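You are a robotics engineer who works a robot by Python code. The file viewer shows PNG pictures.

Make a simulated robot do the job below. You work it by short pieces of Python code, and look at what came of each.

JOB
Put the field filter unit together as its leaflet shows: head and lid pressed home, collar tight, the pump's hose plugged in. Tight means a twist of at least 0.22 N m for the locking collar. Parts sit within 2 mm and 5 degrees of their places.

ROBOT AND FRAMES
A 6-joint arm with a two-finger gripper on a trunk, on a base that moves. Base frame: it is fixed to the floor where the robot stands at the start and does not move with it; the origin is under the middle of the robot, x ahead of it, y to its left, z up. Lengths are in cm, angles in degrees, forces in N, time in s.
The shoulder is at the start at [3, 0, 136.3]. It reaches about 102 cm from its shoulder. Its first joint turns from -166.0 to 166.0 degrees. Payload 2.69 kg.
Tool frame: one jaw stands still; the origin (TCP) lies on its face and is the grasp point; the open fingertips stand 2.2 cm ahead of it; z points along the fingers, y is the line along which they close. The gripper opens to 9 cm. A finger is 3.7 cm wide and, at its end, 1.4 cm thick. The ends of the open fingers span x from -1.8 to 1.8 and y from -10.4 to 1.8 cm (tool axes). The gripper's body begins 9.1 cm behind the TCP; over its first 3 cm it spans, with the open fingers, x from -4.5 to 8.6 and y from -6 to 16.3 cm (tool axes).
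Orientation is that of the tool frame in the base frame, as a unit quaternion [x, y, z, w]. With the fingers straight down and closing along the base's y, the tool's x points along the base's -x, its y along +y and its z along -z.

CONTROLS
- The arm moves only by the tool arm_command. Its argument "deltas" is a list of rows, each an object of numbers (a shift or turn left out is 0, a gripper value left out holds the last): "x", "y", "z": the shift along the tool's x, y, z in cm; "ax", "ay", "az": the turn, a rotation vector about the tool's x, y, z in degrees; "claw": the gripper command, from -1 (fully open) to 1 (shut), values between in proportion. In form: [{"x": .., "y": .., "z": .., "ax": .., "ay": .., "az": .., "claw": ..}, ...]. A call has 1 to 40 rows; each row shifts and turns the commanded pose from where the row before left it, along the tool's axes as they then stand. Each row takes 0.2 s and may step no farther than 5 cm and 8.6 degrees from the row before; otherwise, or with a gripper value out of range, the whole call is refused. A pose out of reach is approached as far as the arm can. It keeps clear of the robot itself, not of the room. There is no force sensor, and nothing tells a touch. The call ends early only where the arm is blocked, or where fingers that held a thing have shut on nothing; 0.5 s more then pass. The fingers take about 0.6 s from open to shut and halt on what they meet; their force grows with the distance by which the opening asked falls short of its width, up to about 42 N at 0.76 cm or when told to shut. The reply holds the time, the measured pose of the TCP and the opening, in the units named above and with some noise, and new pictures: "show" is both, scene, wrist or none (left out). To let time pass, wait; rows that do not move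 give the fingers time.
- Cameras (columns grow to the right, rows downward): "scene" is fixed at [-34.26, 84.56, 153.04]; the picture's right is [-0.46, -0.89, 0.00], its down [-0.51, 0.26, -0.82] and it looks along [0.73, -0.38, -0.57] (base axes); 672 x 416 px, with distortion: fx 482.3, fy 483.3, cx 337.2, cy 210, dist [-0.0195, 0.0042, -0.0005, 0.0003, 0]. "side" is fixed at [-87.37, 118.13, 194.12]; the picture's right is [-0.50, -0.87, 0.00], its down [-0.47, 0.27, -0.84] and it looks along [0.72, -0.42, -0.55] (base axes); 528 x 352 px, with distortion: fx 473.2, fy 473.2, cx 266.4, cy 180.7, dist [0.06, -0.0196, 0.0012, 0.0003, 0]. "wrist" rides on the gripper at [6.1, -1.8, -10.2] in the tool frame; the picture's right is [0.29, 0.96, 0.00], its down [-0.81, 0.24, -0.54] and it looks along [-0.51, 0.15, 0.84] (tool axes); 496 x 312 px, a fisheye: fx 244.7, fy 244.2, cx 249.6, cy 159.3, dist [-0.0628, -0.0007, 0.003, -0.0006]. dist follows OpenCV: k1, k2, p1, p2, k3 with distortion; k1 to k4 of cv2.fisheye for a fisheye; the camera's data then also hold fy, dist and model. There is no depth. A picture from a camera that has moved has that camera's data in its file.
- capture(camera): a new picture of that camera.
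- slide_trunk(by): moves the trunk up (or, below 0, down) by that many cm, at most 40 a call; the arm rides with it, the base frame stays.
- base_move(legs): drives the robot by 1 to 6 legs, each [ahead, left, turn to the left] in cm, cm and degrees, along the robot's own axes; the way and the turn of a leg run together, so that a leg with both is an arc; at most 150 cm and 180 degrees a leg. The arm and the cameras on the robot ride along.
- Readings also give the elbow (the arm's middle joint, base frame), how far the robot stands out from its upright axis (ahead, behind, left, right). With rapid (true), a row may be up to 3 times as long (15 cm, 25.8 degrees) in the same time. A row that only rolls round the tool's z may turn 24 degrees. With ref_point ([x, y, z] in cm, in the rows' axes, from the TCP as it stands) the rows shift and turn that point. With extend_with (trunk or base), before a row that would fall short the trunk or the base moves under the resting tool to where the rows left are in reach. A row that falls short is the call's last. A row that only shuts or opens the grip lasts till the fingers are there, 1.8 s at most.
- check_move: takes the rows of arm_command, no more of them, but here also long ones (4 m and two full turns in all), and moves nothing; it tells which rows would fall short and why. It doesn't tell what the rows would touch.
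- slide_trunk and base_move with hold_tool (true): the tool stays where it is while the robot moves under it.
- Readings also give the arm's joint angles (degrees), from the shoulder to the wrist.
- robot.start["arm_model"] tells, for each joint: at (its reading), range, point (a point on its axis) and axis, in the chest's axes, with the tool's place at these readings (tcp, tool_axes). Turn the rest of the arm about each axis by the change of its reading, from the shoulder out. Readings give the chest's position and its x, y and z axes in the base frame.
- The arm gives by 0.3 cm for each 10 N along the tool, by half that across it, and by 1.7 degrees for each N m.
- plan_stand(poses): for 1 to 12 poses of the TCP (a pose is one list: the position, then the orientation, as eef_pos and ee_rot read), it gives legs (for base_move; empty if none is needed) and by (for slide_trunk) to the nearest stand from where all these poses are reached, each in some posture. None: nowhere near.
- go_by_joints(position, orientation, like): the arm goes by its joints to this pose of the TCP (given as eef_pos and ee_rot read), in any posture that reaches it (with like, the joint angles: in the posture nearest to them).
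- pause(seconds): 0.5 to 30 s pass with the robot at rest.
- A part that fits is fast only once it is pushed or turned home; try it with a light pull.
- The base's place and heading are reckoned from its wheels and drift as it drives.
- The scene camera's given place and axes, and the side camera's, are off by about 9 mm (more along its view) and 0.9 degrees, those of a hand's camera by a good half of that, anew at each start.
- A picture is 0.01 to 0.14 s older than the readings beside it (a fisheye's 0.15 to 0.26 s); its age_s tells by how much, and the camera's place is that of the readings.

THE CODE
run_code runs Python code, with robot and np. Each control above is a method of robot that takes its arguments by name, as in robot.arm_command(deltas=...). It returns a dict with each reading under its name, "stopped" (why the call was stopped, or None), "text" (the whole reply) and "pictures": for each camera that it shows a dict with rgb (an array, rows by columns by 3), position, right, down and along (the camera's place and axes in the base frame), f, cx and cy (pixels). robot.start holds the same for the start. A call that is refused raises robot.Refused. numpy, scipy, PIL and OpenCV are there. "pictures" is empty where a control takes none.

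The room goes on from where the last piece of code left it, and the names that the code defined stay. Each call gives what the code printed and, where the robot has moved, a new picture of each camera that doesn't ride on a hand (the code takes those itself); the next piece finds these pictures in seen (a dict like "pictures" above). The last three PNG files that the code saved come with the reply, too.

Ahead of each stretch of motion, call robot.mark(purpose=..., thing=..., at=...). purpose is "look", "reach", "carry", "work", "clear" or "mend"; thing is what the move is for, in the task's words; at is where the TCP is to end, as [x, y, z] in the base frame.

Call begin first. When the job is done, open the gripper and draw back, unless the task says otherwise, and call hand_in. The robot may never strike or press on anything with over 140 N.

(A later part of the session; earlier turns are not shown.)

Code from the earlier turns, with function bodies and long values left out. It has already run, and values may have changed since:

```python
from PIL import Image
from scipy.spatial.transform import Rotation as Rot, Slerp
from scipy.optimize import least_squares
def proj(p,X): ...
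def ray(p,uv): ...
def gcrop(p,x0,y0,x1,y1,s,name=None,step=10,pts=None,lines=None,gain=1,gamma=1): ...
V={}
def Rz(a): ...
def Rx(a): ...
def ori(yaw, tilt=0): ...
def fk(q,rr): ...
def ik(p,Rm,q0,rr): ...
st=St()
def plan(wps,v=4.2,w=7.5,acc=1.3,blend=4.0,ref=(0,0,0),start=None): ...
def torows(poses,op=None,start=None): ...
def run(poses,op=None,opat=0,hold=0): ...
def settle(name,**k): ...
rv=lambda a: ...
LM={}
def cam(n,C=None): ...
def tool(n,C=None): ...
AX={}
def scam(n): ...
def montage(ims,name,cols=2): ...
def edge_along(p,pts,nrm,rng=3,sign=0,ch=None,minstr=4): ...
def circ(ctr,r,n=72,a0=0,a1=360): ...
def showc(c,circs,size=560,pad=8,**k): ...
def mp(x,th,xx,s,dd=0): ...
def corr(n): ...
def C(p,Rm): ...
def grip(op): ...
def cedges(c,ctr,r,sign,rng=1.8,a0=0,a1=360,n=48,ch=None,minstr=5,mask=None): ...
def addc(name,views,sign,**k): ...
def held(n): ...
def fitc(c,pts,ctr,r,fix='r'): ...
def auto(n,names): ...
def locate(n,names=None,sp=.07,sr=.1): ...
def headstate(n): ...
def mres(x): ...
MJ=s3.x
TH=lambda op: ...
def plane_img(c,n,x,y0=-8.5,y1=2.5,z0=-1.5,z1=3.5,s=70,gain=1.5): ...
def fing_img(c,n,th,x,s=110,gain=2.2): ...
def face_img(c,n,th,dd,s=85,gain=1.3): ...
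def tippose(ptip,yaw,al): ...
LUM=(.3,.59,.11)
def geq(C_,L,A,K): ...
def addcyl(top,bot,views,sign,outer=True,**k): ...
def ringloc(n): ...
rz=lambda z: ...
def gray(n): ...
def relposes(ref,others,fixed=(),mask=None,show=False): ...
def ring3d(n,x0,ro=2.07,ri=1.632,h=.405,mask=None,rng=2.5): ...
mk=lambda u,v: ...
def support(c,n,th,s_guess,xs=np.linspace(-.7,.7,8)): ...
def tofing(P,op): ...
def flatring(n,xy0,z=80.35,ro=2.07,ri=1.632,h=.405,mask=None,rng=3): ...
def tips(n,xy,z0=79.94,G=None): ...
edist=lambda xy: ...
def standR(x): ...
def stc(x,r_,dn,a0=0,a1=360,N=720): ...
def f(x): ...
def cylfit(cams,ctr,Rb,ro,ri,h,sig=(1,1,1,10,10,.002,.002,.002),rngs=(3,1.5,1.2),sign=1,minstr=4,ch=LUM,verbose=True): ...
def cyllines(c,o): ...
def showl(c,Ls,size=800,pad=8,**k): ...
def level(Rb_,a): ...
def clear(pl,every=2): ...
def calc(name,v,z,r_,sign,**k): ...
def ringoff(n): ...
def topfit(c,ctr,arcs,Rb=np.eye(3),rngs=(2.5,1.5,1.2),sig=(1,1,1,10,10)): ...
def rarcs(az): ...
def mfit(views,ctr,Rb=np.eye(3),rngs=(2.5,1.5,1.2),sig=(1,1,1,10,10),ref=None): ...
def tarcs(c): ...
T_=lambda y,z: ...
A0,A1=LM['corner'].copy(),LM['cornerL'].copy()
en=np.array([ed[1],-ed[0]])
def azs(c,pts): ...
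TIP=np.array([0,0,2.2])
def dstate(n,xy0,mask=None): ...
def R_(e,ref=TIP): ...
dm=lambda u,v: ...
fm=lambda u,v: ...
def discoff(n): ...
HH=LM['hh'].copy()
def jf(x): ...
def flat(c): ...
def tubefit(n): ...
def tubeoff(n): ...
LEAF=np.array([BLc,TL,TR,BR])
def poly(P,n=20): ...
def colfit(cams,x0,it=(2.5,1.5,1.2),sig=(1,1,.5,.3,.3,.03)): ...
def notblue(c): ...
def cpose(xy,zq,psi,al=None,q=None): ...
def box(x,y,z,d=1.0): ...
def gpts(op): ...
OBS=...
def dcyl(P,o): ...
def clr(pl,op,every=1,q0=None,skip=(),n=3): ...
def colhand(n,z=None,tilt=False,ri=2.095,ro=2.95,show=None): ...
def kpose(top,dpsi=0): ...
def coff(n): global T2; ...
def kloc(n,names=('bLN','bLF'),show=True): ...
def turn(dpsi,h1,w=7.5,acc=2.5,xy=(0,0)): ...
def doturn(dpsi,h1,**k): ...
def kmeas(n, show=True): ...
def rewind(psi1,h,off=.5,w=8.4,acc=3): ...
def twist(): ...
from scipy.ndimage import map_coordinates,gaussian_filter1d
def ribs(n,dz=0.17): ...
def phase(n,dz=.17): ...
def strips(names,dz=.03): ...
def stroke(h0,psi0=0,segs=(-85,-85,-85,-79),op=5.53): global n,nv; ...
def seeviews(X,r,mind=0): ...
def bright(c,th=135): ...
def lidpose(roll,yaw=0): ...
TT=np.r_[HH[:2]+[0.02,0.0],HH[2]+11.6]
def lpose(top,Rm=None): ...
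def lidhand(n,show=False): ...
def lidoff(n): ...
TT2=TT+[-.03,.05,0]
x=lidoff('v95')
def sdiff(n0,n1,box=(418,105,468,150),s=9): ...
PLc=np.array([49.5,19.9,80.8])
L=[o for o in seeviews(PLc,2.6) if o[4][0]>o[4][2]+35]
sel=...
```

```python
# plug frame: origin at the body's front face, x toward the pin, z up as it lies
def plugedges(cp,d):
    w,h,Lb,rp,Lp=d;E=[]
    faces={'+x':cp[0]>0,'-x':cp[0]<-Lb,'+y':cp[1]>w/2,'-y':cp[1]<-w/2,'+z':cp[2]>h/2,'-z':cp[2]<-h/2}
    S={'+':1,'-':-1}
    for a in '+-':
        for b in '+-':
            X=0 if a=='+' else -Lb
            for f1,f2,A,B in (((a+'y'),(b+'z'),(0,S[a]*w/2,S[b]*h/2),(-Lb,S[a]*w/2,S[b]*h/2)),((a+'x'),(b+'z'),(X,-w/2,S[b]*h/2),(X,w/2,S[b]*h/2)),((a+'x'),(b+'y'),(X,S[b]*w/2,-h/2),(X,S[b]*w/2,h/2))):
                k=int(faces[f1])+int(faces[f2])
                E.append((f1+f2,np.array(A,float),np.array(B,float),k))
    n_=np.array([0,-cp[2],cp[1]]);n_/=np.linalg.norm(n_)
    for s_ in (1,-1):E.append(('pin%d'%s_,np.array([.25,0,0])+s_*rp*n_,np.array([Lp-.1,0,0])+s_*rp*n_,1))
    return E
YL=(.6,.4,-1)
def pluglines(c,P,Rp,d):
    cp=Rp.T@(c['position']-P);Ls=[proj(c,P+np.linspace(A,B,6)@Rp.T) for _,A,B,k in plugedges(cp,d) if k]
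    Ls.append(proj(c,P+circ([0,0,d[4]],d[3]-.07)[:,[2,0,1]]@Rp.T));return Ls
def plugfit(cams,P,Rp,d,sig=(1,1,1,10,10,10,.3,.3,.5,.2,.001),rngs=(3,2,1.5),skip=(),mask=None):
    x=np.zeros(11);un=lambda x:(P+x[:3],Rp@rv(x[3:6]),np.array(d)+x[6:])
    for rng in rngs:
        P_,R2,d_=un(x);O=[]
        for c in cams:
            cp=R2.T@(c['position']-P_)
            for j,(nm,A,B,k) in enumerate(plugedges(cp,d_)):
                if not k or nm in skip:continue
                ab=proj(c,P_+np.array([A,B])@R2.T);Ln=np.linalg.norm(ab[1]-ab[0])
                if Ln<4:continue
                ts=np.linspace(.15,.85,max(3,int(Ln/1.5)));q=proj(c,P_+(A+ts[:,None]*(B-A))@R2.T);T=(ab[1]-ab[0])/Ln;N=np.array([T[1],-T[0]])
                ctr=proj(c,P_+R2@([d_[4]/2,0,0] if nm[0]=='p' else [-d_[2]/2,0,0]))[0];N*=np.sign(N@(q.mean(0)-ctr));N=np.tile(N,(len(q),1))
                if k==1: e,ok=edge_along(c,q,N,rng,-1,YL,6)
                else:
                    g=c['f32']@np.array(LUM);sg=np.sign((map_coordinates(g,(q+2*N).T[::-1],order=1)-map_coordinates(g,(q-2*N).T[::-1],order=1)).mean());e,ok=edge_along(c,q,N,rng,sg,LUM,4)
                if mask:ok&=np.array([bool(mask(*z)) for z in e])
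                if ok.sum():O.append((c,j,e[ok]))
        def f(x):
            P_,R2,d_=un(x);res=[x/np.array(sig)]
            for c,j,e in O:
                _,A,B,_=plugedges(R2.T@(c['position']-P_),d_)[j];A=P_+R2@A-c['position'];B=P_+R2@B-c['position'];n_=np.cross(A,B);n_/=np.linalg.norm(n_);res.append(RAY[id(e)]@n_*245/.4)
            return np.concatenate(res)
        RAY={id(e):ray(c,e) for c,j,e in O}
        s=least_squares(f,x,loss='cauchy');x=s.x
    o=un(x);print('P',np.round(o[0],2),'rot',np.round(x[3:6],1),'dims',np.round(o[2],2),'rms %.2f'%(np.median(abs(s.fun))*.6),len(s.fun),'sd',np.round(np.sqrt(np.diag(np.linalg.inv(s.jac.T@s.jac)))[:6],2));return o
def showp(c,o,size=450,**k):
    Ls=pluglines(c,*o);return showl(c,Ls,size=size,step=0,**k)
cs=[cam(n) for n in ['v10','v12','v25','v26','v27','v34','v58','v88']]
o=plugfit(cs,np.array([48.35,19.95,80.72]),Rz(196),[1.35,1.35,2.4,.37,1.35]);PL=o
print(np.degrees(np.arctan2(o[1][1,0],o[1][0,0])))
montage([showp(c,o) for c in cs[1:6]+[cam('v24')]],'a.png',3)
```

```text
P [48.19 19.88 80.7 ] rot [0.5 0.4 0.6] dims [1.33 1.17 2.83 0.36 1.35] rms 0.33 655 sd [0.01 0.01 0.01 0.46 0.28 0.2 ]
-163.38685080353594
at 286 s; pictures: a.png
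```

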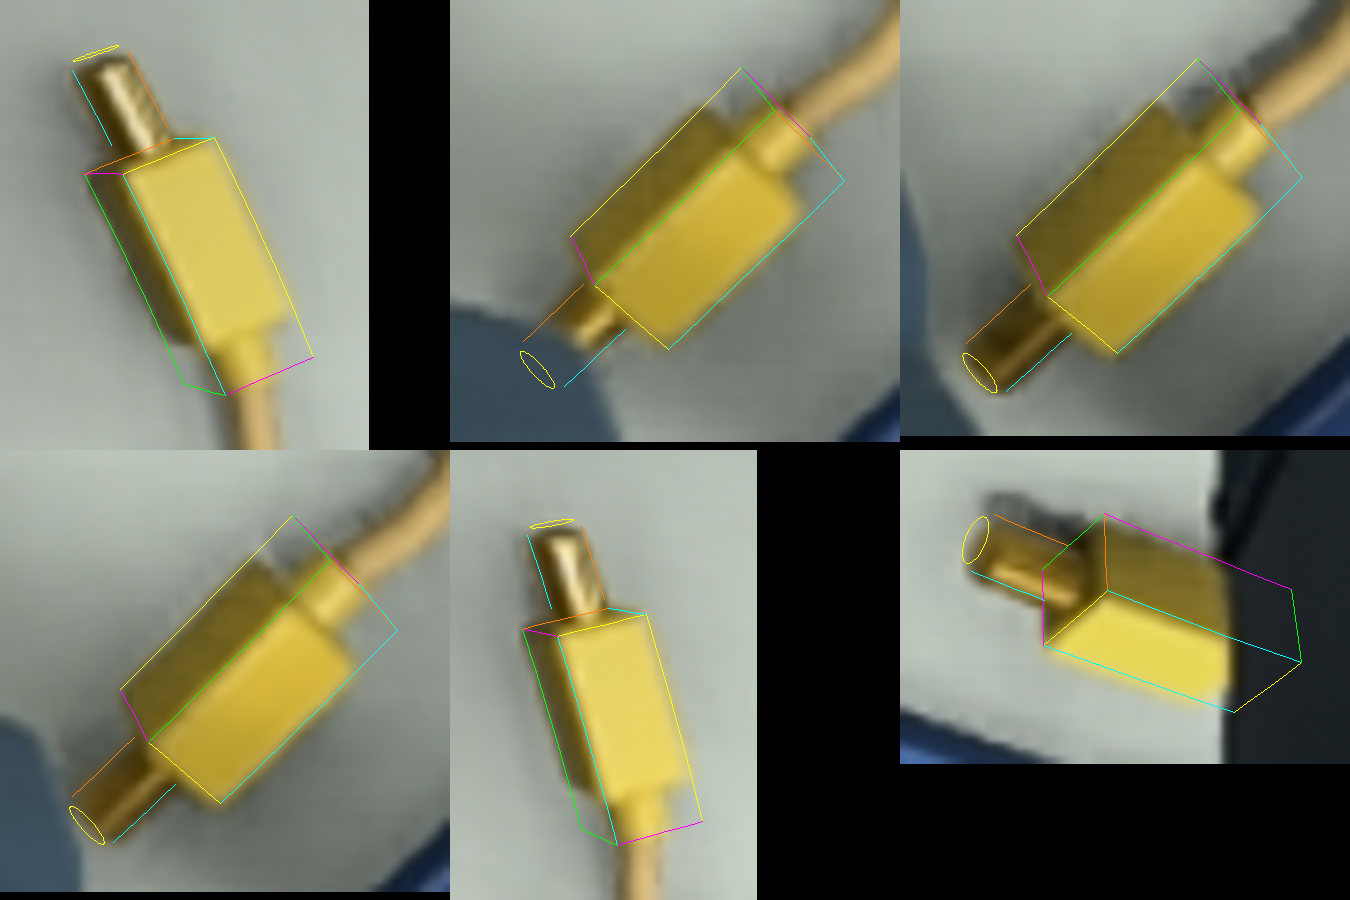

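```python
o=plugfit(cs,np.array([48.19,19.88,80.7]),Rz(196.6),[1.3,1.2,2.2,.36,1.28],rngs=(2,1.5));PL=o
hd=np.degrees(np.arctan2(o[1][1,0],o[1][0,0]))+180;print(hd)
lp=mp(MJ,TH(1.1),0,9.15,-.63);print(lp,TH(1.1))
PORT=np.r_[AX['port'],84.97]
RHO=10
Rp=ori(hd)@Rx(-RHO);hy=ori(hd)[:,1];ha=ori(hd)[:,0]
# fixed face touches the plug's top edge, tip 0.08 over the table
edge=PL[0]+hy*.63;edge[2]=81.3
zc=2.2-(81.3-80.05-.08)/np.cos(np.radians(RHO))
pP=edge-Rp@np.array([1.85,0,zc]);print(pP,'lip',pP+Rp@lp)
PH=Rp.T@(PL[0]-pP);print('plug face in tool',PH)
Ri=ori(16,90)@Rx(-RHO);pI=PORT-Ri@PH;print(pI,Ri)
for q0 in ([40,35,0,130,120,80,-150.],[40,35,0,130,-60,-80,10.]):
    for dz in (0,3):
        q,e=ik(pI+[0,0,dz],Ri,np.array(q0),st.r);print(np.round(q),e)
G=gpts(1.1)
for g in G:
    P=pI+G[g]@Ri.T;print(g,'zmin %.1f'%P[:,2].min(),'robot axis %.1f'%np.hypot(P[:,0]-2.32,P[:,1]-30.36).min(),'flask %.1f'%dcyl(P,OBS['flask']).min(),'table edge of low pts',np.round(((P[P[:,2]<80.6][:,:2]-A0[:2])@en[:2]).max(),1) if (P[:,2]<80.6).any() else None)
print(en,(PORT[:2]-A0[:2])@en[:2])
OBS['tube']=(HH[0],HH[1],2.35,88,103.7);OBS['boss']=(HH[0],HH[1],2.97,88,91.7)
clr([(pP,Rp)],2.6,n=6)
```

```text
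P [48.19 19.88 80.7 ] rot [ 0.5  0.8 -0.1] dims [1.34 1.17 2.2  0.36 1.28] rms 0.32 593 sd [0.01 0.01 0.01 0.46 0.33 0.23]
16.48423299623903
[ 0.     -2.0741  0.4082] -17.89307442875877
[49.8338 20.8433 82.2966] lip [50.3932 18.9526 81.5344]
plug face in tool [ 1.85   -0.7252  1.497 ]
[48.2638 13.4033 86.82  ] [[-0.     -0.4384  0.8988]
 [-0.      0.8988  0.4384]
 [-1.      0.     -0.    ]]
[  52.   65.    0.  126.  102.   92. -190.] 1.6066241000351614e-06
[  52.   60.   -0.  129.  102.   92. -189.] 1.5324156307574292e-06
[ 52.  65.  -0. 126. -78. -92. -10.] 1.2292645198071226e-06
[ 52.  60.   0. 129. -78. -92.  -9.] 1.133542657358049e-06
fix zmin 85.0 robot axis 40.7 flask 4.1 table edge of low pts None
mov zmin 85.0 robot axis 46.7 flask 1.0 table edge of low pts None
body zmin 78.2 robot axis 35.2 flask 6.8 table edge of low pts -1.3
side zmin 82.3 robot axis 25.3 flask 15.2 table edge of low pts None
wrist zmin 79.5 robot axis 29.3 flask 15.2 table edge of low pts -12.5
[0.9636 0.2674] 8.417017575306991
0 [49.8 20.8 82.3] [ 17.  41. 116.  17.  30. -48.]  [(-0.2, 'mov', 'table'), (0.1, 'fix', 'table'), (0.5, 'mov', 'port'), (0.6, 'wrist', 'tube'), (1.8, 'body', 'tube'), (2.2, 'body', 'boss')]
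at 286 s; pictures: none, as the robot has not moved
```

```python
def wristcyl(q,rr,rad=4.4,hl=4.8):
    _,Rm,pts=fk(q,rr);q2=np.array(q,float);q2[5]+=1;ax=Rot.from_matrix(fk(q2,rr)[1]@Rm.T).as_rotvec();ax/=np.linalg.norm(ax)
    B=level(np.eye(3),ax).T;return [pts[5]+circ([0,0,z],rad,36)@B.T for z in (-hl,0,hl)]
ims=[]
for n in ['v47','v85','v81']:
    rr=V[n]['r'];s=scam(n);ims.append(showl(s,[proj(s,P) for P in wristcyl(rr['joint angles'],rr)],size=450,step=0))
montage(ims,'a.png',3)
RHO=12
Rp=ori(hd)@Rx(-RHO);edge=PL[0]+hy*.63;edge[2]=81.28
zc=2.2-(81.28-80.05-.05)/np.cos(np.radians(RHO))
pP=edge-Rp@np.array([1.85,0,zc]);PH=Rp.T@(PL[0]-pP);print(pP,'lip',pP+Rp@lp,PH)
qP,_=ik(pP,Rp,np.array(st.r['joint angles']),st.r)
OBS['tube']=(HH[0],HH[1],2.35,88,102.2);OBS['knob']=(HH[0],HH[1],.9,88,103.8)
print('wrist housing to tower',min(dcyl(P,OBS[k]).min() for P in wristcyl(qP,st.r) for k in('tube','knob')))
Ri=ori(16,90)@Rx(-RHO);pI=PORT-Ri@PH
def jpath(p0,R0_,q0,p1,R1,qlike,ref,n,lift=0):
    q0,_=ik(p0,R0_,np.array(q0,float),st.r);q1,_=ik(p1,R1,np.array(qlike,float),st.r);a=p0+R0_@ref;b=p1+R1@ref;out=[];q=q0.copy()
    k=np.arange(n);sp=np.minimum(1,np.minimum((k+.6)/3,(n-k-.4)/3));f=np.cumsum(sp)/sp.sum()
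    for s_ in f:
        w=q0[4:]+(q1[4:]-q0[4:])*s_;X=a+(b-a)*s_**2+[0,0,lift*np.sin(np.pi*s_**.7)]
        def g(x):
            p_,Rm,_=fk(np.r_[x[0],x[1],0,x[2],w],st.r);return p_+Rm@ref-X
        x=least_squares(g,q[[0,1,3]]).x;q=np.r_[x[0],x[1],0,x[2],w];p_,Rm,_=fk(q,st.r);out.append((p_,Rot.from_matrix(Rm).as_matrix()))
    return out
st.dp=np.array([.1,-.08,-.15]);st.dR=rv([0,.25,-.15])
hov=pP+hy*.4+[0,0,2.3]
pl1=plan([(st.p+[0,.5,0],st.R)],v=1,acc=1)
pl1+=plan([(st.p+[0,.6,5.2],st.R),C([50.5,19,107],ori(8)@Rx(-6)),C(hov+hy*1.5+[0,0,12],ori(hd)@Rx(-9)),C(hov,Rp)],blend=2.5,start=pl1[-1])
clr(pl1,5.6,n=2)
pl2=plan([C(pP,Rp)],start=pl1[-1]);pl2+=plan([C(pP+[0,0,3],Rp)],start=pl2[-1])
pl3=jpath(*pl2[-1],qP,*C(pI+[0,0,4],Ri),[52,60,0,129,-78,-92,-9],PH,22,lift=2.5)
clr(pl3,1.2,q0=qP,n=2)
print(robot.check_move(deltas=torows(pl1[1::2]+pl2+pl3))['text'])
print(max(np.linalg.norm([r_['ax'],r_['ay'],r_['az']]) for r_ in torows(pl3,start=pl2[-1])))
```

```text
[49.8425 20.8137 82.2519] lip [50.3941 18.9497 81.4214] [ 1.85   -0.7376  1.4335]
wrist housing to tower 1.0565360833288746
0 [ 52.9   9.8 103.2] [ 26.  25. 101.   6.  57. -29.]  [(0.4, 'fix', 'tube'), (0.4, 'mov', 'tube')]
1 [ 52.9   9.8 103.9] [ 26.  25. 100.   6.  58. -29.]  [(0.5, 'fix', 'tube'), (0.5, 'mov', 'tube')]
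2 [ 52.9   9.8 105.8] [ 26.  23.  99.   6.  60. -29.]  [(1.4, 'mov', 'tube'), (1.5, 'fix', 'tube')]
3 [ 52.6  10.7 107.8] [ 25.  21.  99.   6.  63. -28.]  [(2.0, 'mov', 'knob'), (3.4, 'fix', 'knob')]
4 [ 51.8  13.9 107.7] [ 22.  19. 103.   6.  61. -28.]  [(1.8, 'mov', 'knob'), (3.3, 'mov', 'tube')]
5 [ 51.   17.5 107. ] [ 19.  17. 107.   6.  59. -28.]  [(2.6, 'mov', 'knob'), (2.8, 'mov', 'tube')]
6 [ 50.3  19.7 104.6] [ 17.  17. 110.   7.  56. -30.]  [(3.2, 'mov', 'tube'), (4.7, 'mov', 'knob')]
7 [ 49.9  20.9 101.1] [ 16.  20. 113.   9.  51. -34.]  [(4.5, 'mov', 'tube'), (6.0, 'mov', 'knob')]
8 [49.6 22.1 97.5] [ 15.  23. 115.  10.  47. -37.]  [(5.6, 'body', 'tube'), (5.7, 'mov', 'tube')]
9 [49.5 22.2 93.8] [ 15.  27. 116.  12.  43. -41.]  [(4.5, 'body', 'tube'), (5.4, 'mov', 'boss')]
10 [49.6 21.8 90. ] [ 16.  32. 116.  14.  39. -44.]  [(2.3, 'mov', 'port'), (3.1, 'body', 'tube')]
11 [49.7 21.4 87. ] [ 17.  35. 116.  16.  36. -46.]  [(-0.2, 'mov', 'port'), (2.0, 'body', 'tube')]
12 [49.8 21.2 85.1] [ 17.  38. 115.  17.  35. -48.]  [(-0.5, 'mov', 'port'), (1.6, 'body', 'tube')]
13 [49.8 21.1 84.4] [ 17.  39. 115.  18.  34. -49.]  [(-0.6, 'mov', 'port'), (1.5, 'body', 'tube')]
0 [49.9 20.8 85.4] [ 17.  37. 116.  16.  34. -48.]  [(1.5, 'body', 'tube'), (2.3, 'wrist', 'tube')]
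1 [49.8 20.9 85.9] [ 16.  36. 118.  14.  30. -47.]  [(2.5, 'body', 'tube'), (2.8, 'mov', 'port')]
2 [49.7 21.1 86.5] [ 14.  33. 121.   9.  25. -45.]  [(3.3, 'mov', 'port'), (4.0, 'body', 'tube')]
3 [49.5 21.2 87. ] [ 13.  31. 125.   4.  18. -43.]  [(3.6, 'mov', 'port'), (4.5, 'fix', 'table')]
4 [49.3 21.2 87.4] [ 12.  29. 129.  -1.  12. -41.]  [(3.7, 'mov', 'port'), (4.8, 'fix', 'table')]
5 [49.2 21.1 87.7] [ 12.  28. 132.  -6.   5. -38.]  [(3.7, 'mov', 'port'), (5.0, 'fix', 'table')]
6 [49. 21. 88.] [ 13.  27. 135. -11.  -2. -36.]  [(3.8, 'mov', 'port'), (5.2, 'fix', 'table')]
7 [48.9 20.8 88.3] [ 14.  26. 138. -16.  -8. -34.]  [(3.8, 'mov', 'port'), (5.4, 'fix', 'table')]
8 [48.8 20.6 88.5] [ 16.  26. 140. -21. -15. -32.]  [(3.8, 'mov', 'port'), (5.4, 'fix', 'port')]
9 [48.7 20.2 88.8] [ 18.  27. 142. -26. -21. -30.]  [(3.7, 'mov', 'port'), (5.1, 'fix', 'port')]
10 [48.7 19.9 89. ] [ 21.  27. 144. -31. -28. -28.]  [(3.6, 'mov', 'port'), (4.9, 'fix', 'port')]
11 [48.6 19.4 89.2] [ 25.  29. 145. -36. -34. -25.]  [(3.5, 'mov', 'port'), (4.6, 'fix', 'port')]
12 [48.6 18.9 89.4] [ 28.  31. 145. -41. -41. -23.]  [(3.4, 'mov', 'port'), (4.4, 'fix', 'port')]
13 [48.6 18.3 89.6] [ 32.  33. 145. -46. -48. -21.]  [(3.3, 'mov', 'port'), (4.1, 'fix', 'port')]
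14 [48.5 17.7 89.8] [ 36.  36. 144. -51. -54. -19.]  [(3.3, 'mov', 'port'), (3.9, 'fix', 'port')]
15 [48.5 17.1 90. ] [ 40.  39. 143. -56. -61. -17.]  [(3.3, 'mov', 'port'), (3.7, 'fix', 'port')]
16 [48.5 16.3 90.2] [ 43.  43. 141. -61. -67. -14.]  [(3.1, 'mov', 'flask'), (3.4, 'mov', 'port')]
17 [48.5 15.5 90.3] [ 46.  47. 139. -66. -74. -12.]  [(2.5, 'mov', 'flask'), (3.0, 'mov', 'boss')]
18 [48.4 14.7 90.5] [ 49.  51. 136. -71. -80. -10.]  [(1.8, 'mov', 'flask'), (2.3, 'mov', 'boss')]
19 [48.4 14.  90.6] [ 51.  55. 132. -76. -86.  -8.]  [(1.2, 'mov', 'flask'), (1.8, 'mov', 'boss')]
20 [48.4 13.5 90.6] [ 52.  57. 129. -78. -90.  -7.]  [(0.9, 'mov', 'flask'), (1.4, 'mov', 'boss')]
21 [48.4 13.3 90.7] [ 52.  58. 128. -79. -91.  -6.]  [(0.7, 'mov', 'flask'), (1.2, 'mov', 'boss')]
every row is in reach
7.475693531305559
at 286 s; pictures: scene, side, a.png
```

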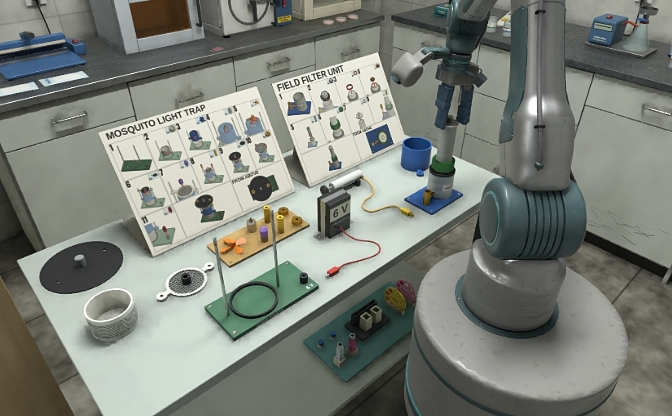

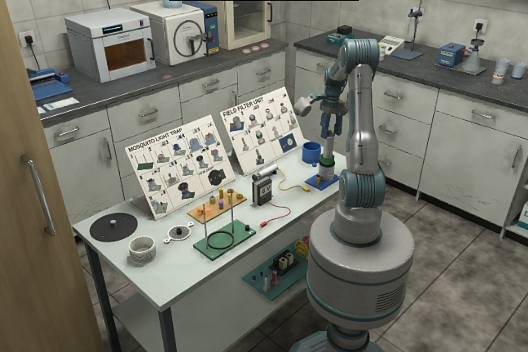

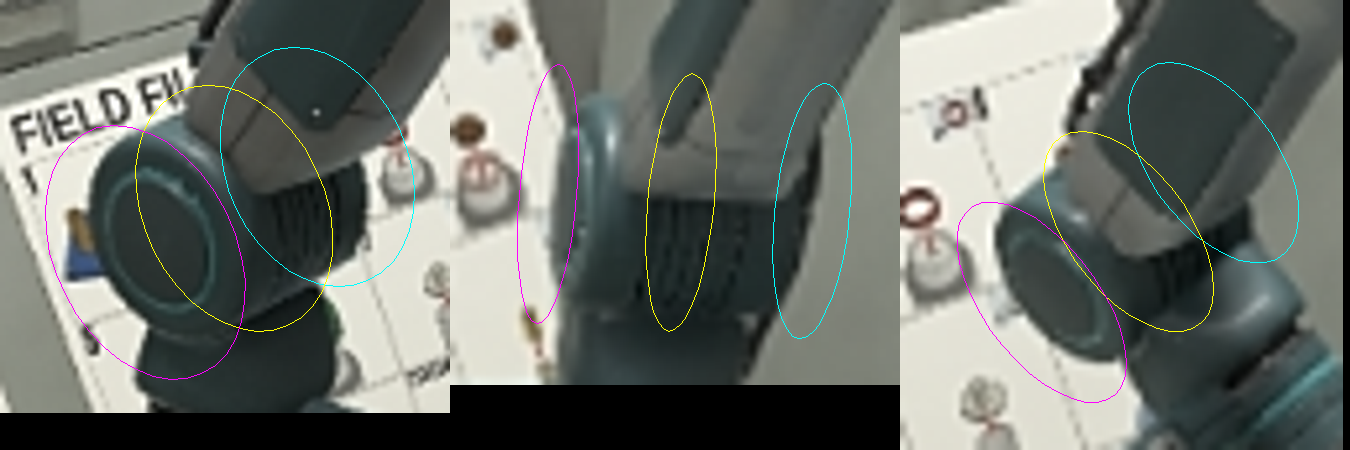

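```python
run([(st.p+[0,.5,0],st.R)])
robot.mark(purpose='reach',thing='hose plug',at=[round(float(x),1) for x in pP])
pl1=plan([(st.p+[0,.1,5.6],st.R),C([50.5,19,107.8],ori(8)@Rx(-6)),C(hov+hy*1.8+[0,0,12],ori(hd)@Rx(-9)),C(hov,Rp)],blend=2.5,acc=1.1)
run(pl1,op=2.1,opat=6)
settle('v98');nv=99;c=cam('v98')
gcrop(c,0,0,496,312,2.4,name='a.png',step=50,lines=pluglines(c,*PL),pts=proj(c,np.array([LM[k] for k in ['bLN','bLF','bRN','batscr']])))
gcrop(scam('v98'),380,90,480,230,7,name='b.png',step=0)
```

```text
t 286.5 pos [52.65, 9.66, 103.22] err [-0.21 -0.1   0.03] rot err [ 0.06 -0.33  0.31] open 5.57 q [26.4, 23.9, 0.0, 102.2, 6.5, 56.5, -29.7]  
t 289.6 pos [49.78, 21.06, 84.5] err [-0.05 -0.06  0.1 ] rot err [-0.16 -0.3   0.43] open 2.04 q [17.4, 38.0, 0.0, 116.5, 18.2, 33.3, -49.7]  
v98 pos [49.8, 21.08, 84.51] err [-0.03 -0.04  0.11] rot [-0.16 -0.29  0.52] open 2.04
at 290 s; pictures: scene, side, a.png, b.png
```

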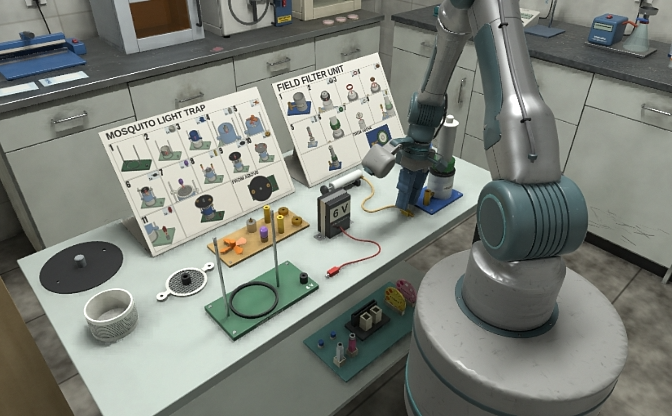

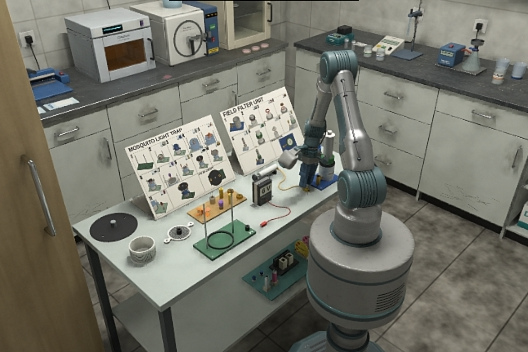

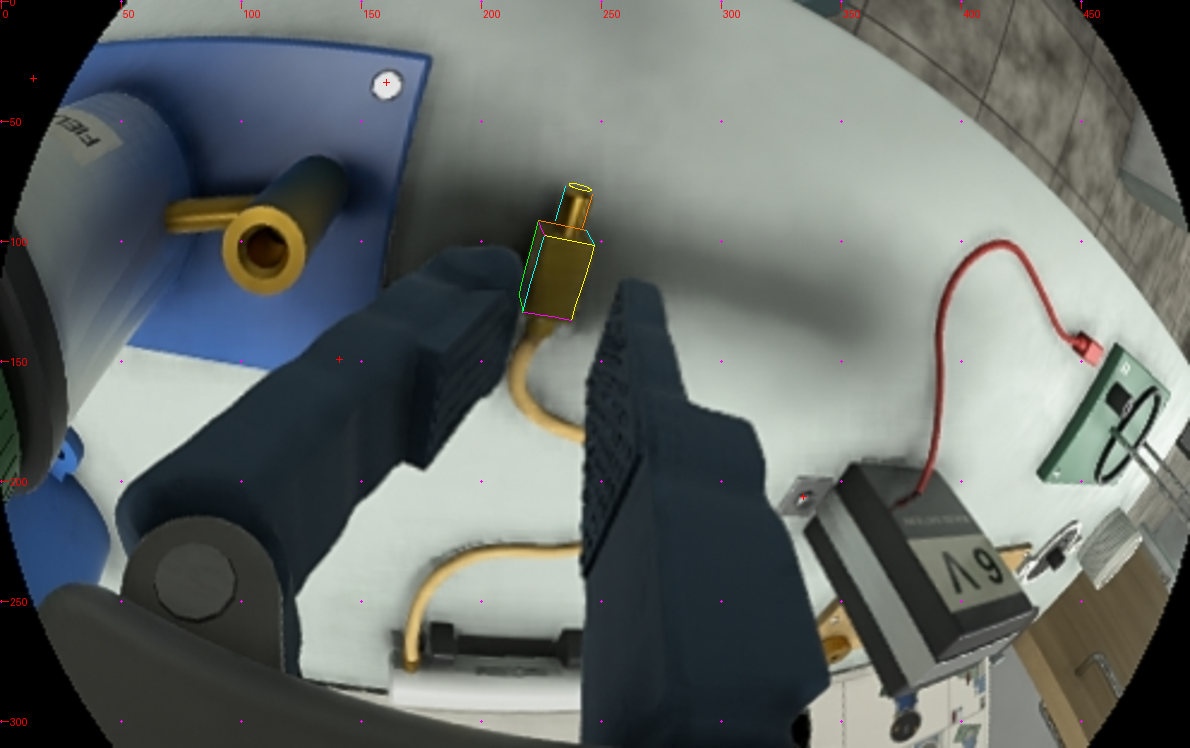

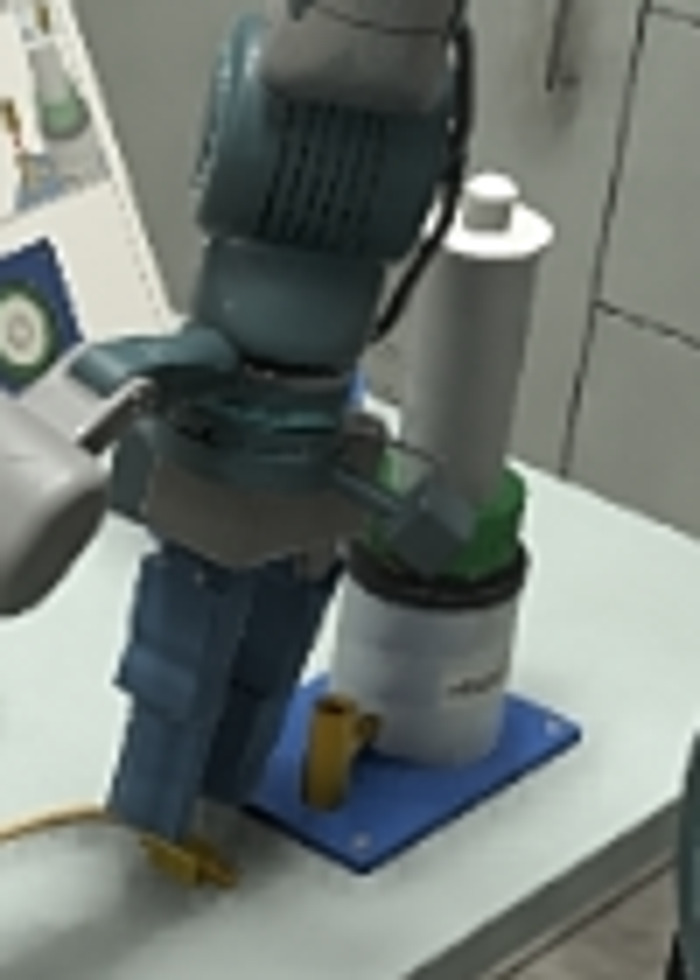

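```python
locate('v98',['bLN']);addc('pt',['v98'],-1,ch=(1,0,0),rng=2.5);t,Rm=locate('v98');c=cam('v98')
o=plugfit([c],PL[0],PL[1],[1.3,1.22,2.2,.35,1.28],sig=(1,1,.01,.5,.5,5,.1,.02,.1,.1,.001),rngs=(2,1.5))
e=cedges(c,PORT,.92,-1,2,ch=(1,0,0));print(fitc(c,e,PORT,.92,fix='z'),PORT)
corr('v98')
montage([showp(c,o,size=650,gain=2),showc(c,[(PORT,.92),(PORT,.55),(PORT-[0,0,.18],.37)],size=650,step=0,gain=1.3)],'a.png')
```

```text
v98 loc [-0.06 -0.05 -0.   -0.01  0.01 -0.01] res [('bLN', [-0.0, -0.1])]
v98 loc [-0.07 -0.06  0.01  0.01 -0.04 -0.04] res [('bLN', [0.0, 0.2])]
P [48.16 19.86 80.7 ] rot [ 3.8 -0.1  0.8] dims [1.26 1.23 2.3  0.37 1.28] rms 0.18 104 sd [0.03 0.01 0.01 0.77 0.52 0.31]
(array([49.9338, 13.4128, 84.97  ]), np.float64(0.9091931483418323), np.float64(0.28802077070719295)) [49.9272 13.4077 84.97  ]
cmd-true [ 0.17  0.09 -0.11] [ 0.15  0.34 -0.44]
at 290 s; pictures: a.png
```

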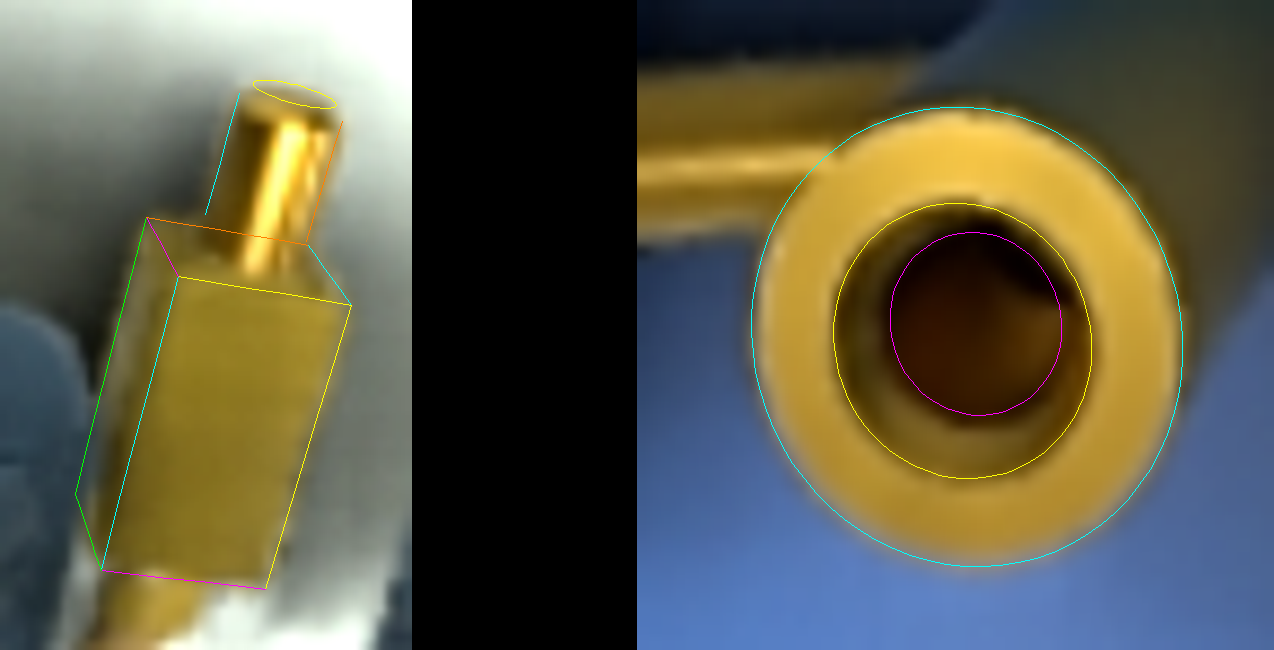

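```python
PD=[1.24,1.22,2.22,.36,1.22]
PL=(np.array([48.17,19.87,80.67]),Rz(196.8),PD)
st.dp=np.array([.14,.03,-.14]);st.dR=rv([.1,.3,-.3])
run(plan([C(pP+hy*.3+[0,0,.9],Rp),C(pP+hy*.06,Rp)],v=1.2,acc=.5,blend=.3))
settle('v99');nv=100;t,Rm=locate('v99',['bLN']);addc('pt',['v99'],-1,ch=(1,0,0),rng=2.5);t,Rm=locate('v99');print('true-target',t-pP,'lip z',(t+Rm@lp)[2],'tip',(t+Rm@TIP)[2],'plug in tool',Rm.T@(PL[0]-t));corr('v99')
c=cam('v99');gcrop(c,170,70,290,170,8,name='a.png',step=20,gain=2,lines=pluglines(c,*PL))
```

```text
t 291.5 pos [49.9, 20.97, 82.19] err [-0.07  0.07  0.08] rot err [-0.15 -0.29  0.13] open 2.04 q [17.5, 41.0, 0.0, 115.8, 19.4, 31.3, -50.8]  
v99 pos [49.91, 20.97, 82.18] err [-0.06  0.07  0.07] rot [-0.24 -0.1   0.09] open 2.04
v99 loc [-0.03 -0.04  0.   -0.    0.   -0.  ] res [('bLN', [-0.0, -0.0])]
v99 loc [-0.06 -0.05  0.05  0.   -0.1  -0.03] res [('bLN', [-0.1, 0.4])]
true-target [ 0.0203  0.0518 -0.0183] lip z 81.40819517931675 tip 80.08045231699184 plug in tool [ 1.9026 -0.793   1.4327]
cmd-true [ 0.1   0.04 -0.12] [ 0.26  0.3  -0.07]
at 292 s; pictures: scene, side, a.png
```

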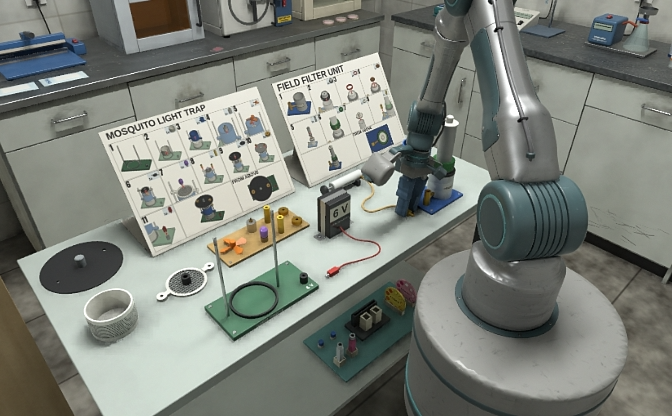

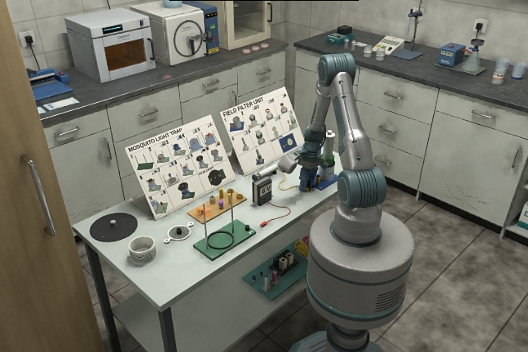

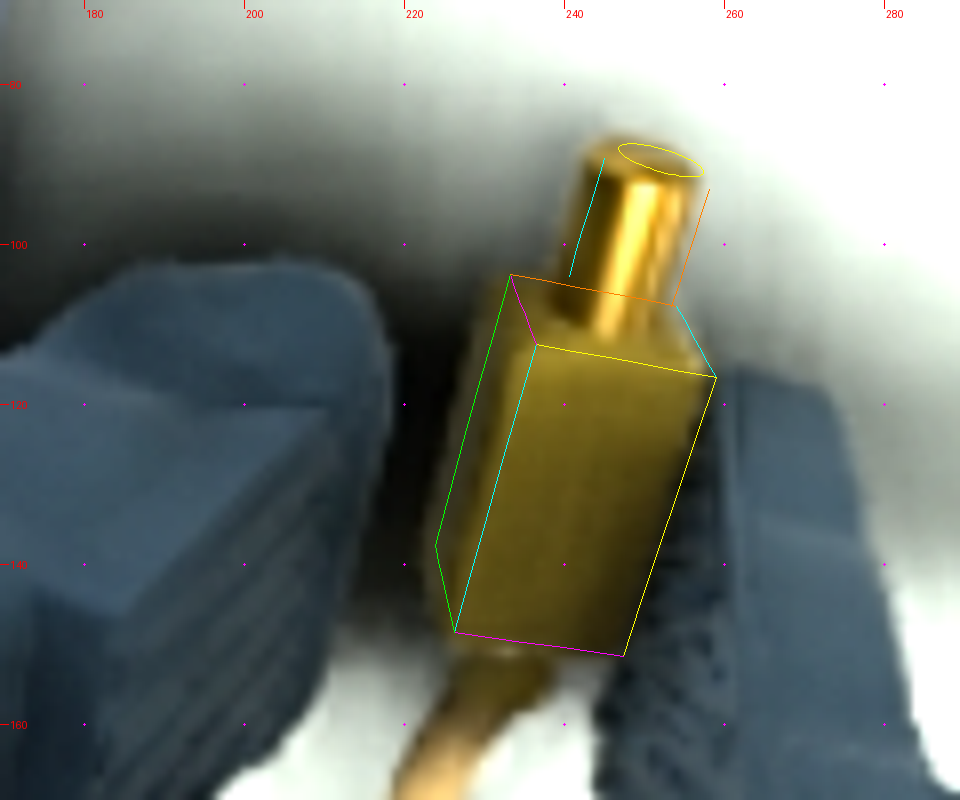

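```python
grip(0.45)
settle('v100');nv=101
t,Rm=tool('v99');PT0=(Rm.T@(PL[0]-t),Rm.T@PL[1],PD)
c=held('v100')
PT=plugfit([c],*PT0,sig=(.5,.5,.1,10,5,5,.01,.01,.01,.01,.001),rngs=(3,2,1.5))
montage([gcrop(c,200,70,290,170,7,step=20,gain=2,lines=pluglines(c,*PT)),gcrop(c,200,70,290,170,7,step=0,gain=2)],'a.png')
```

```text
t 292.5 pos [49.91, 20.94, 82.15] err [-0.06  0.04  0.04] rot err [-0.15 -0.29  0.13] open 1.29 q [17.6, 41.1, 0.0, 115.7, 19.4, 31.3, -50.8]  
v100 pos [49.91, 20.95, 82.16] err [-0.06  0.05  0.05] rot [-0.19 -0.04  0.09] open 1.29
P [ 1.91 -0.75  1.18] rot [ 1.7 -3.9  1.9] dims [1.24 1.22 2.22 0.37 1.22] rms 0.16 83 sd [0.06 0.02 0.13 1.45 1.57 0.39]
at 293 s; pictures: scene, side, a.png
```

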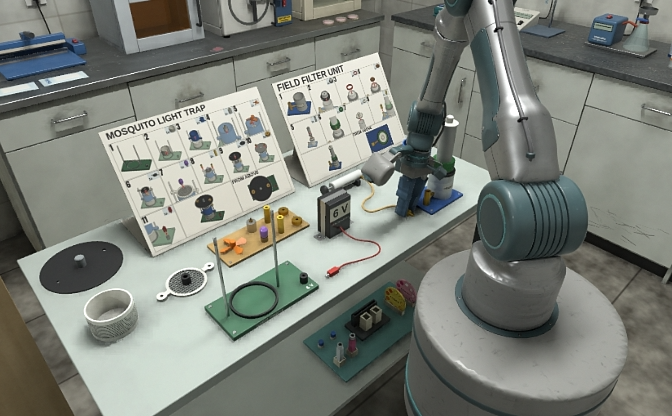

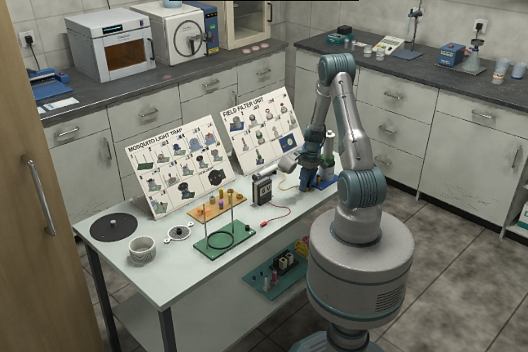

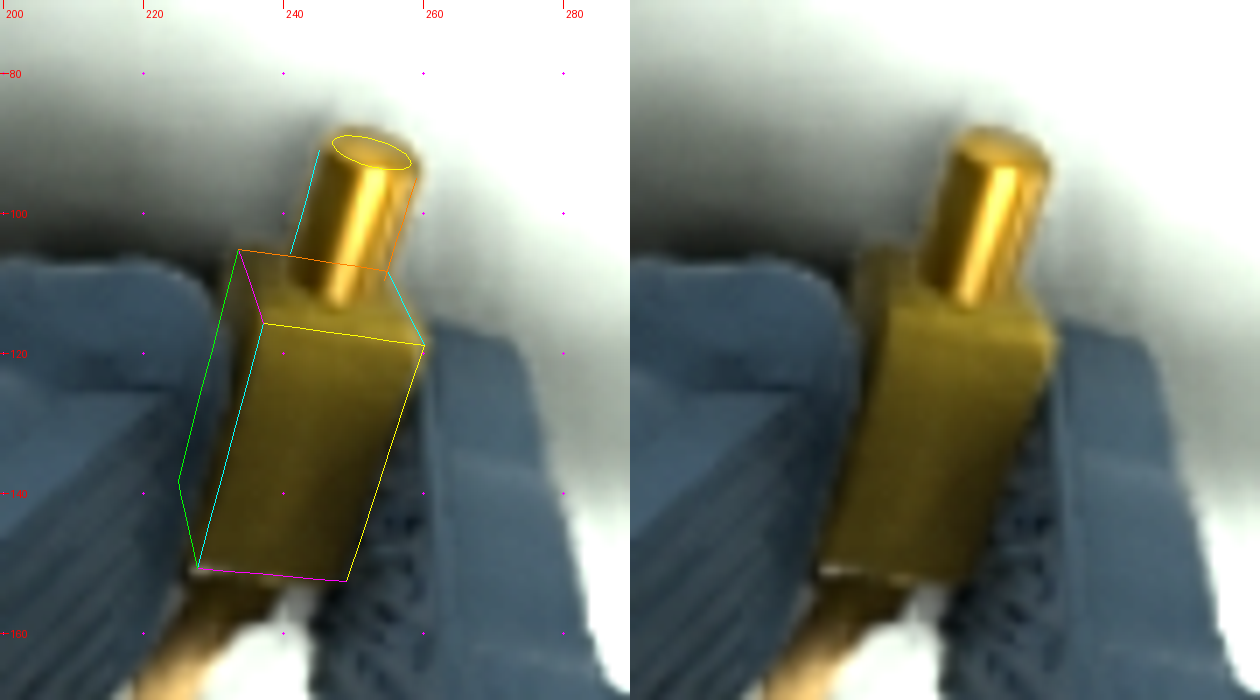

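```python
def rect(n,u0,u1,v0,v1,s=60):
    c=cam(n);eu=(LEAF[3]-LEAF[0]);eu/=np.linalg.norm(eu);ev=LEAF[1]-LEAF[0];ev/=np.linalg.norm(ev)
    U,W=np.meshgrid(np.arange(u0,u1,1/s),np.arange(v1,v0,-1/s));P=LEAF[0]+U.reshape(-1,1)*eu+W.reshape(-1,1)*ev;q=proj(c,P)
    im=np.stack([map_coordinates(c['f32'][...,k],[q[:,1],q[:,0]],order=3) for k in range(3)],-1).reshape(*U.shape,3)
    return Image.fromarray(np.clip(im*1.3,0,255).astype(np.uint8))
montage([rect(n,26,37,0,9) for n in ['v85','v64','v87','v71']],'a.png')
```

```text
at 293 s; pictures: a.png
```

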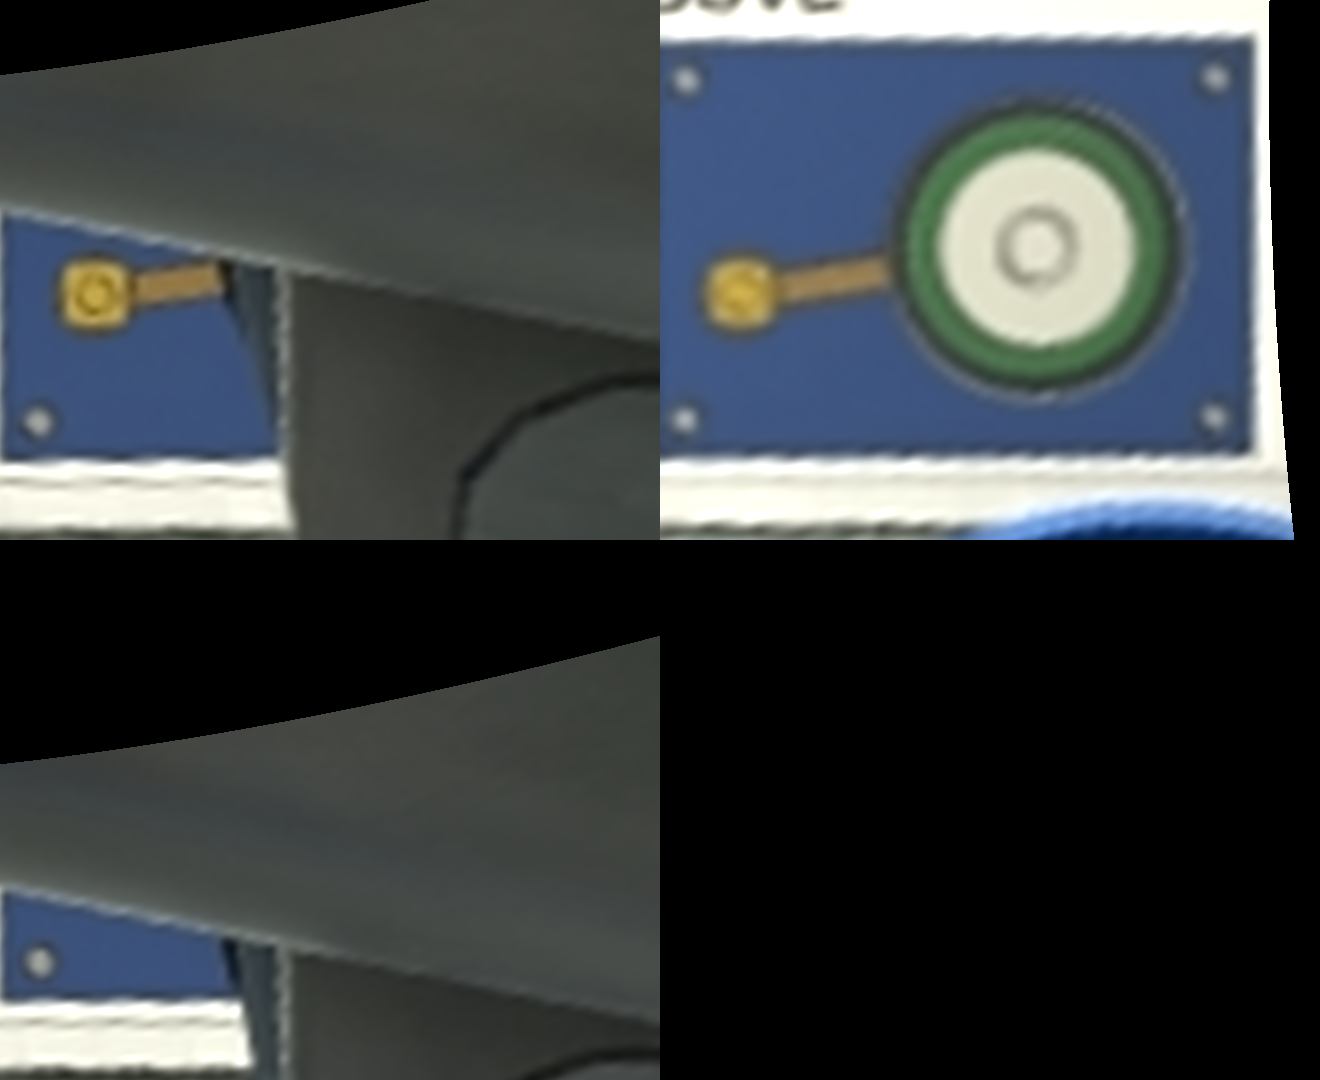

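```python
PT=plugfit([held('v100')],*PT0,sig=(.5,.5,.003,5,.03,5,.1,.02,.1,.05,.001),rngs=(3,2,1.5))
PH=PT[0];PA=-PT[1][:,0];print(PH,PA)
Ri=level(ori(15,90)@Rx(-RHO),PA);print('plug face heading',np.degrees(np.arctan2(*(Ri@PT[1][:,2])[[1,0]]))+180)
def ppose(face): return np.array(face,float)-Ri@PH,Ri
robot.mark(purpose='carry',thing='hose plug',at=[round(float(x),1) for x in ppose(PORT)[0]])
st.dp=np.array([.05,0,-.12]);st.dR=rv([0,.15,-.05])
qn=np.array(st.r['joint angles'],float)
pl2=[(st.p+[0,0,.4],st.R),(st.p+[0,0.05,1.3],st.R),(st.p+[0,.1,2.3],st.R)]
pl3=jpath(*pl2[-1],qn,*C(*ppose(PORT+[-.25,.3,3.6])),[52,60,0,129,-78,-92,-9],PH,21,lift=3.2)
pl4=[C(*ppose(PORT+[-.12,.15,3.0])),C(*ppose(PORT+[-.03,.04,2.4])),C(*ppose(PORT+[0,0,2.15]))]
pl=pl2+pl3+pl4
clr(pl,1.29,n=2,every=2)
G=gpts(1.29)
for p_,Rm in pl[-8:]:
    P=p_+G['body']@Rm.T;m=((P[:,:2]-A0[:2])@en[:2])>-.8;print(round(P[m][:,2].min(),1) if m.any() else None,end=' ')
ck=robot.check_move(deltas=torows(pl))['text'];print(ck,max(np.linalg.norm([r_['ax'],r_['ay'],r_['az']]) for r_ in torows(pl)))
assert 'every row' in ck
run(pl)
settle('v101');nv=102;c=cam('v101');t,Rm=tool('v101')
gcrop(c,0,0,496,312,2.4,name='a.png',step=50,lines=[proj(c,circ(PORT,.92))]+pluglines(held('v101'),*PT),pts=proj(c,np.array([LM[k] for k in ['bLN','bLF','bRN']])))
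gcrop(scam('v101'),370,140,490,240,8,name='b.png',step=0)
```

```text
P [ 1.77 -0.71  1.43] rot [-0.9 -0.   1.6] dims [1.25 1.23 2.26 0.38 1.22] rms 0.19 83 sd [0.01 0.01 0.   1.59 0.03 0.5 ]
[ 1.7703 -0.7119  1.4327] [-0.9993  0.0365  0.0067]
plug face heading 16.04137619016646
0 [50.  20.9 82.5] [ 18.  41. 114.  19.  33. -50.]  [(0.3, 'fix', 'table'), (0.3, 'mov', 'table')]
2 [50.  21.  84.4] [ 17.  39. 115.  18.  35. -49.]  [(1.3, 'body', 'tube'), (1.4, 'wrist', 'tube')]
4 [49.8 21.2 85.5] [ 16.  36. 118.  14.  30. -47.]  [(2.8, 'body', 'tube'), (2.8, 'mov', 'port')]
6 [49.5 21.4 86.9] [ 12.  31. 126.   4.  17. -43.]  [(3.7, 'mov', 'port'), (4.4, 'fix', 'table')]
8 [49.1 21.4 87.8] [ 12.  27. 133.  -6.   3. -38.]  [(3.9, 'mov', 'port'), (5.0, 'fix', 'table')]
10 [48.8 21.  88.4] [ 14.  26. 139. -17. -11. -33.]  [(4.0, 'mov', 'port'), (5.5, 'fix', 'table')]
12 [48.6 20.3 88.9] [ 19.  27. 143. -28. -25. -28.]  [(3.8, 'mov', 'port'), (5.3, 'fix', 'port')]
14 [48.5 19.4 89.3] [ 26.  30. 145. -38. -39. -24.]  [(3.5, 'mov', 'port'), (4.7, 'fix', 'port')]
16 [48.4 18.2 89.6] [ 34.  35. 145. -49. -53. -19.]  [(3.2, 'mov', 'port'), (4.2, 'fix', 'port')]
18 [48.3 16.8 89.9] [ 42.  42. 142. -59. -67. -14.]  [(3.1, 'mov', 'port'), (3.5, 'mov', 'flask')]
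20 [48.2 15.1 90.1] [ 49.  51. 136. -70. -81. -10.]  [(2.2, 'mov', 'flask'), (2.7, 'mov', 'boss')]
22 [48.2 13.8 90.2] [ 51.  58. 130. -77. -91.  -6.]  [(1.3, 'mov', 'flask'), (1.6, 'body', 'table')]
24 [48.3 13.5 89.6] [ 52.  60. 128. -78. -92.  -6.]  [(0.8, 'body', 'table'), (0.9, 'mov', 'flask')]
26 [48.4 13.3 88.8] [ 52.  62. 127. -78. -92.  -6.]  [(-0.1, 'body', 'table'), (0.7, 'mov', 'flask')]
92.0 91.4 91.9 91.1 85.4 84.8 84.2 84.0 every row is in reach 7.938651812056735
t 298.7 pos [48.4, 13.32, 88.92] err [ 0.   -0.01  0.13] rot err [ 0.22 -0.47  0.03] open 1.29 q [52.1, 61.6, 0.0, 127.9, -79.2, -92.7, -7.5]  
v101 pos [48.4, 13.34, 88.93] err [0.   0.01 0.14] rot [ 0.1  -0.47  0.27] open 1.29
at 299 s; pictures: scene, side, a.png, b.png
```

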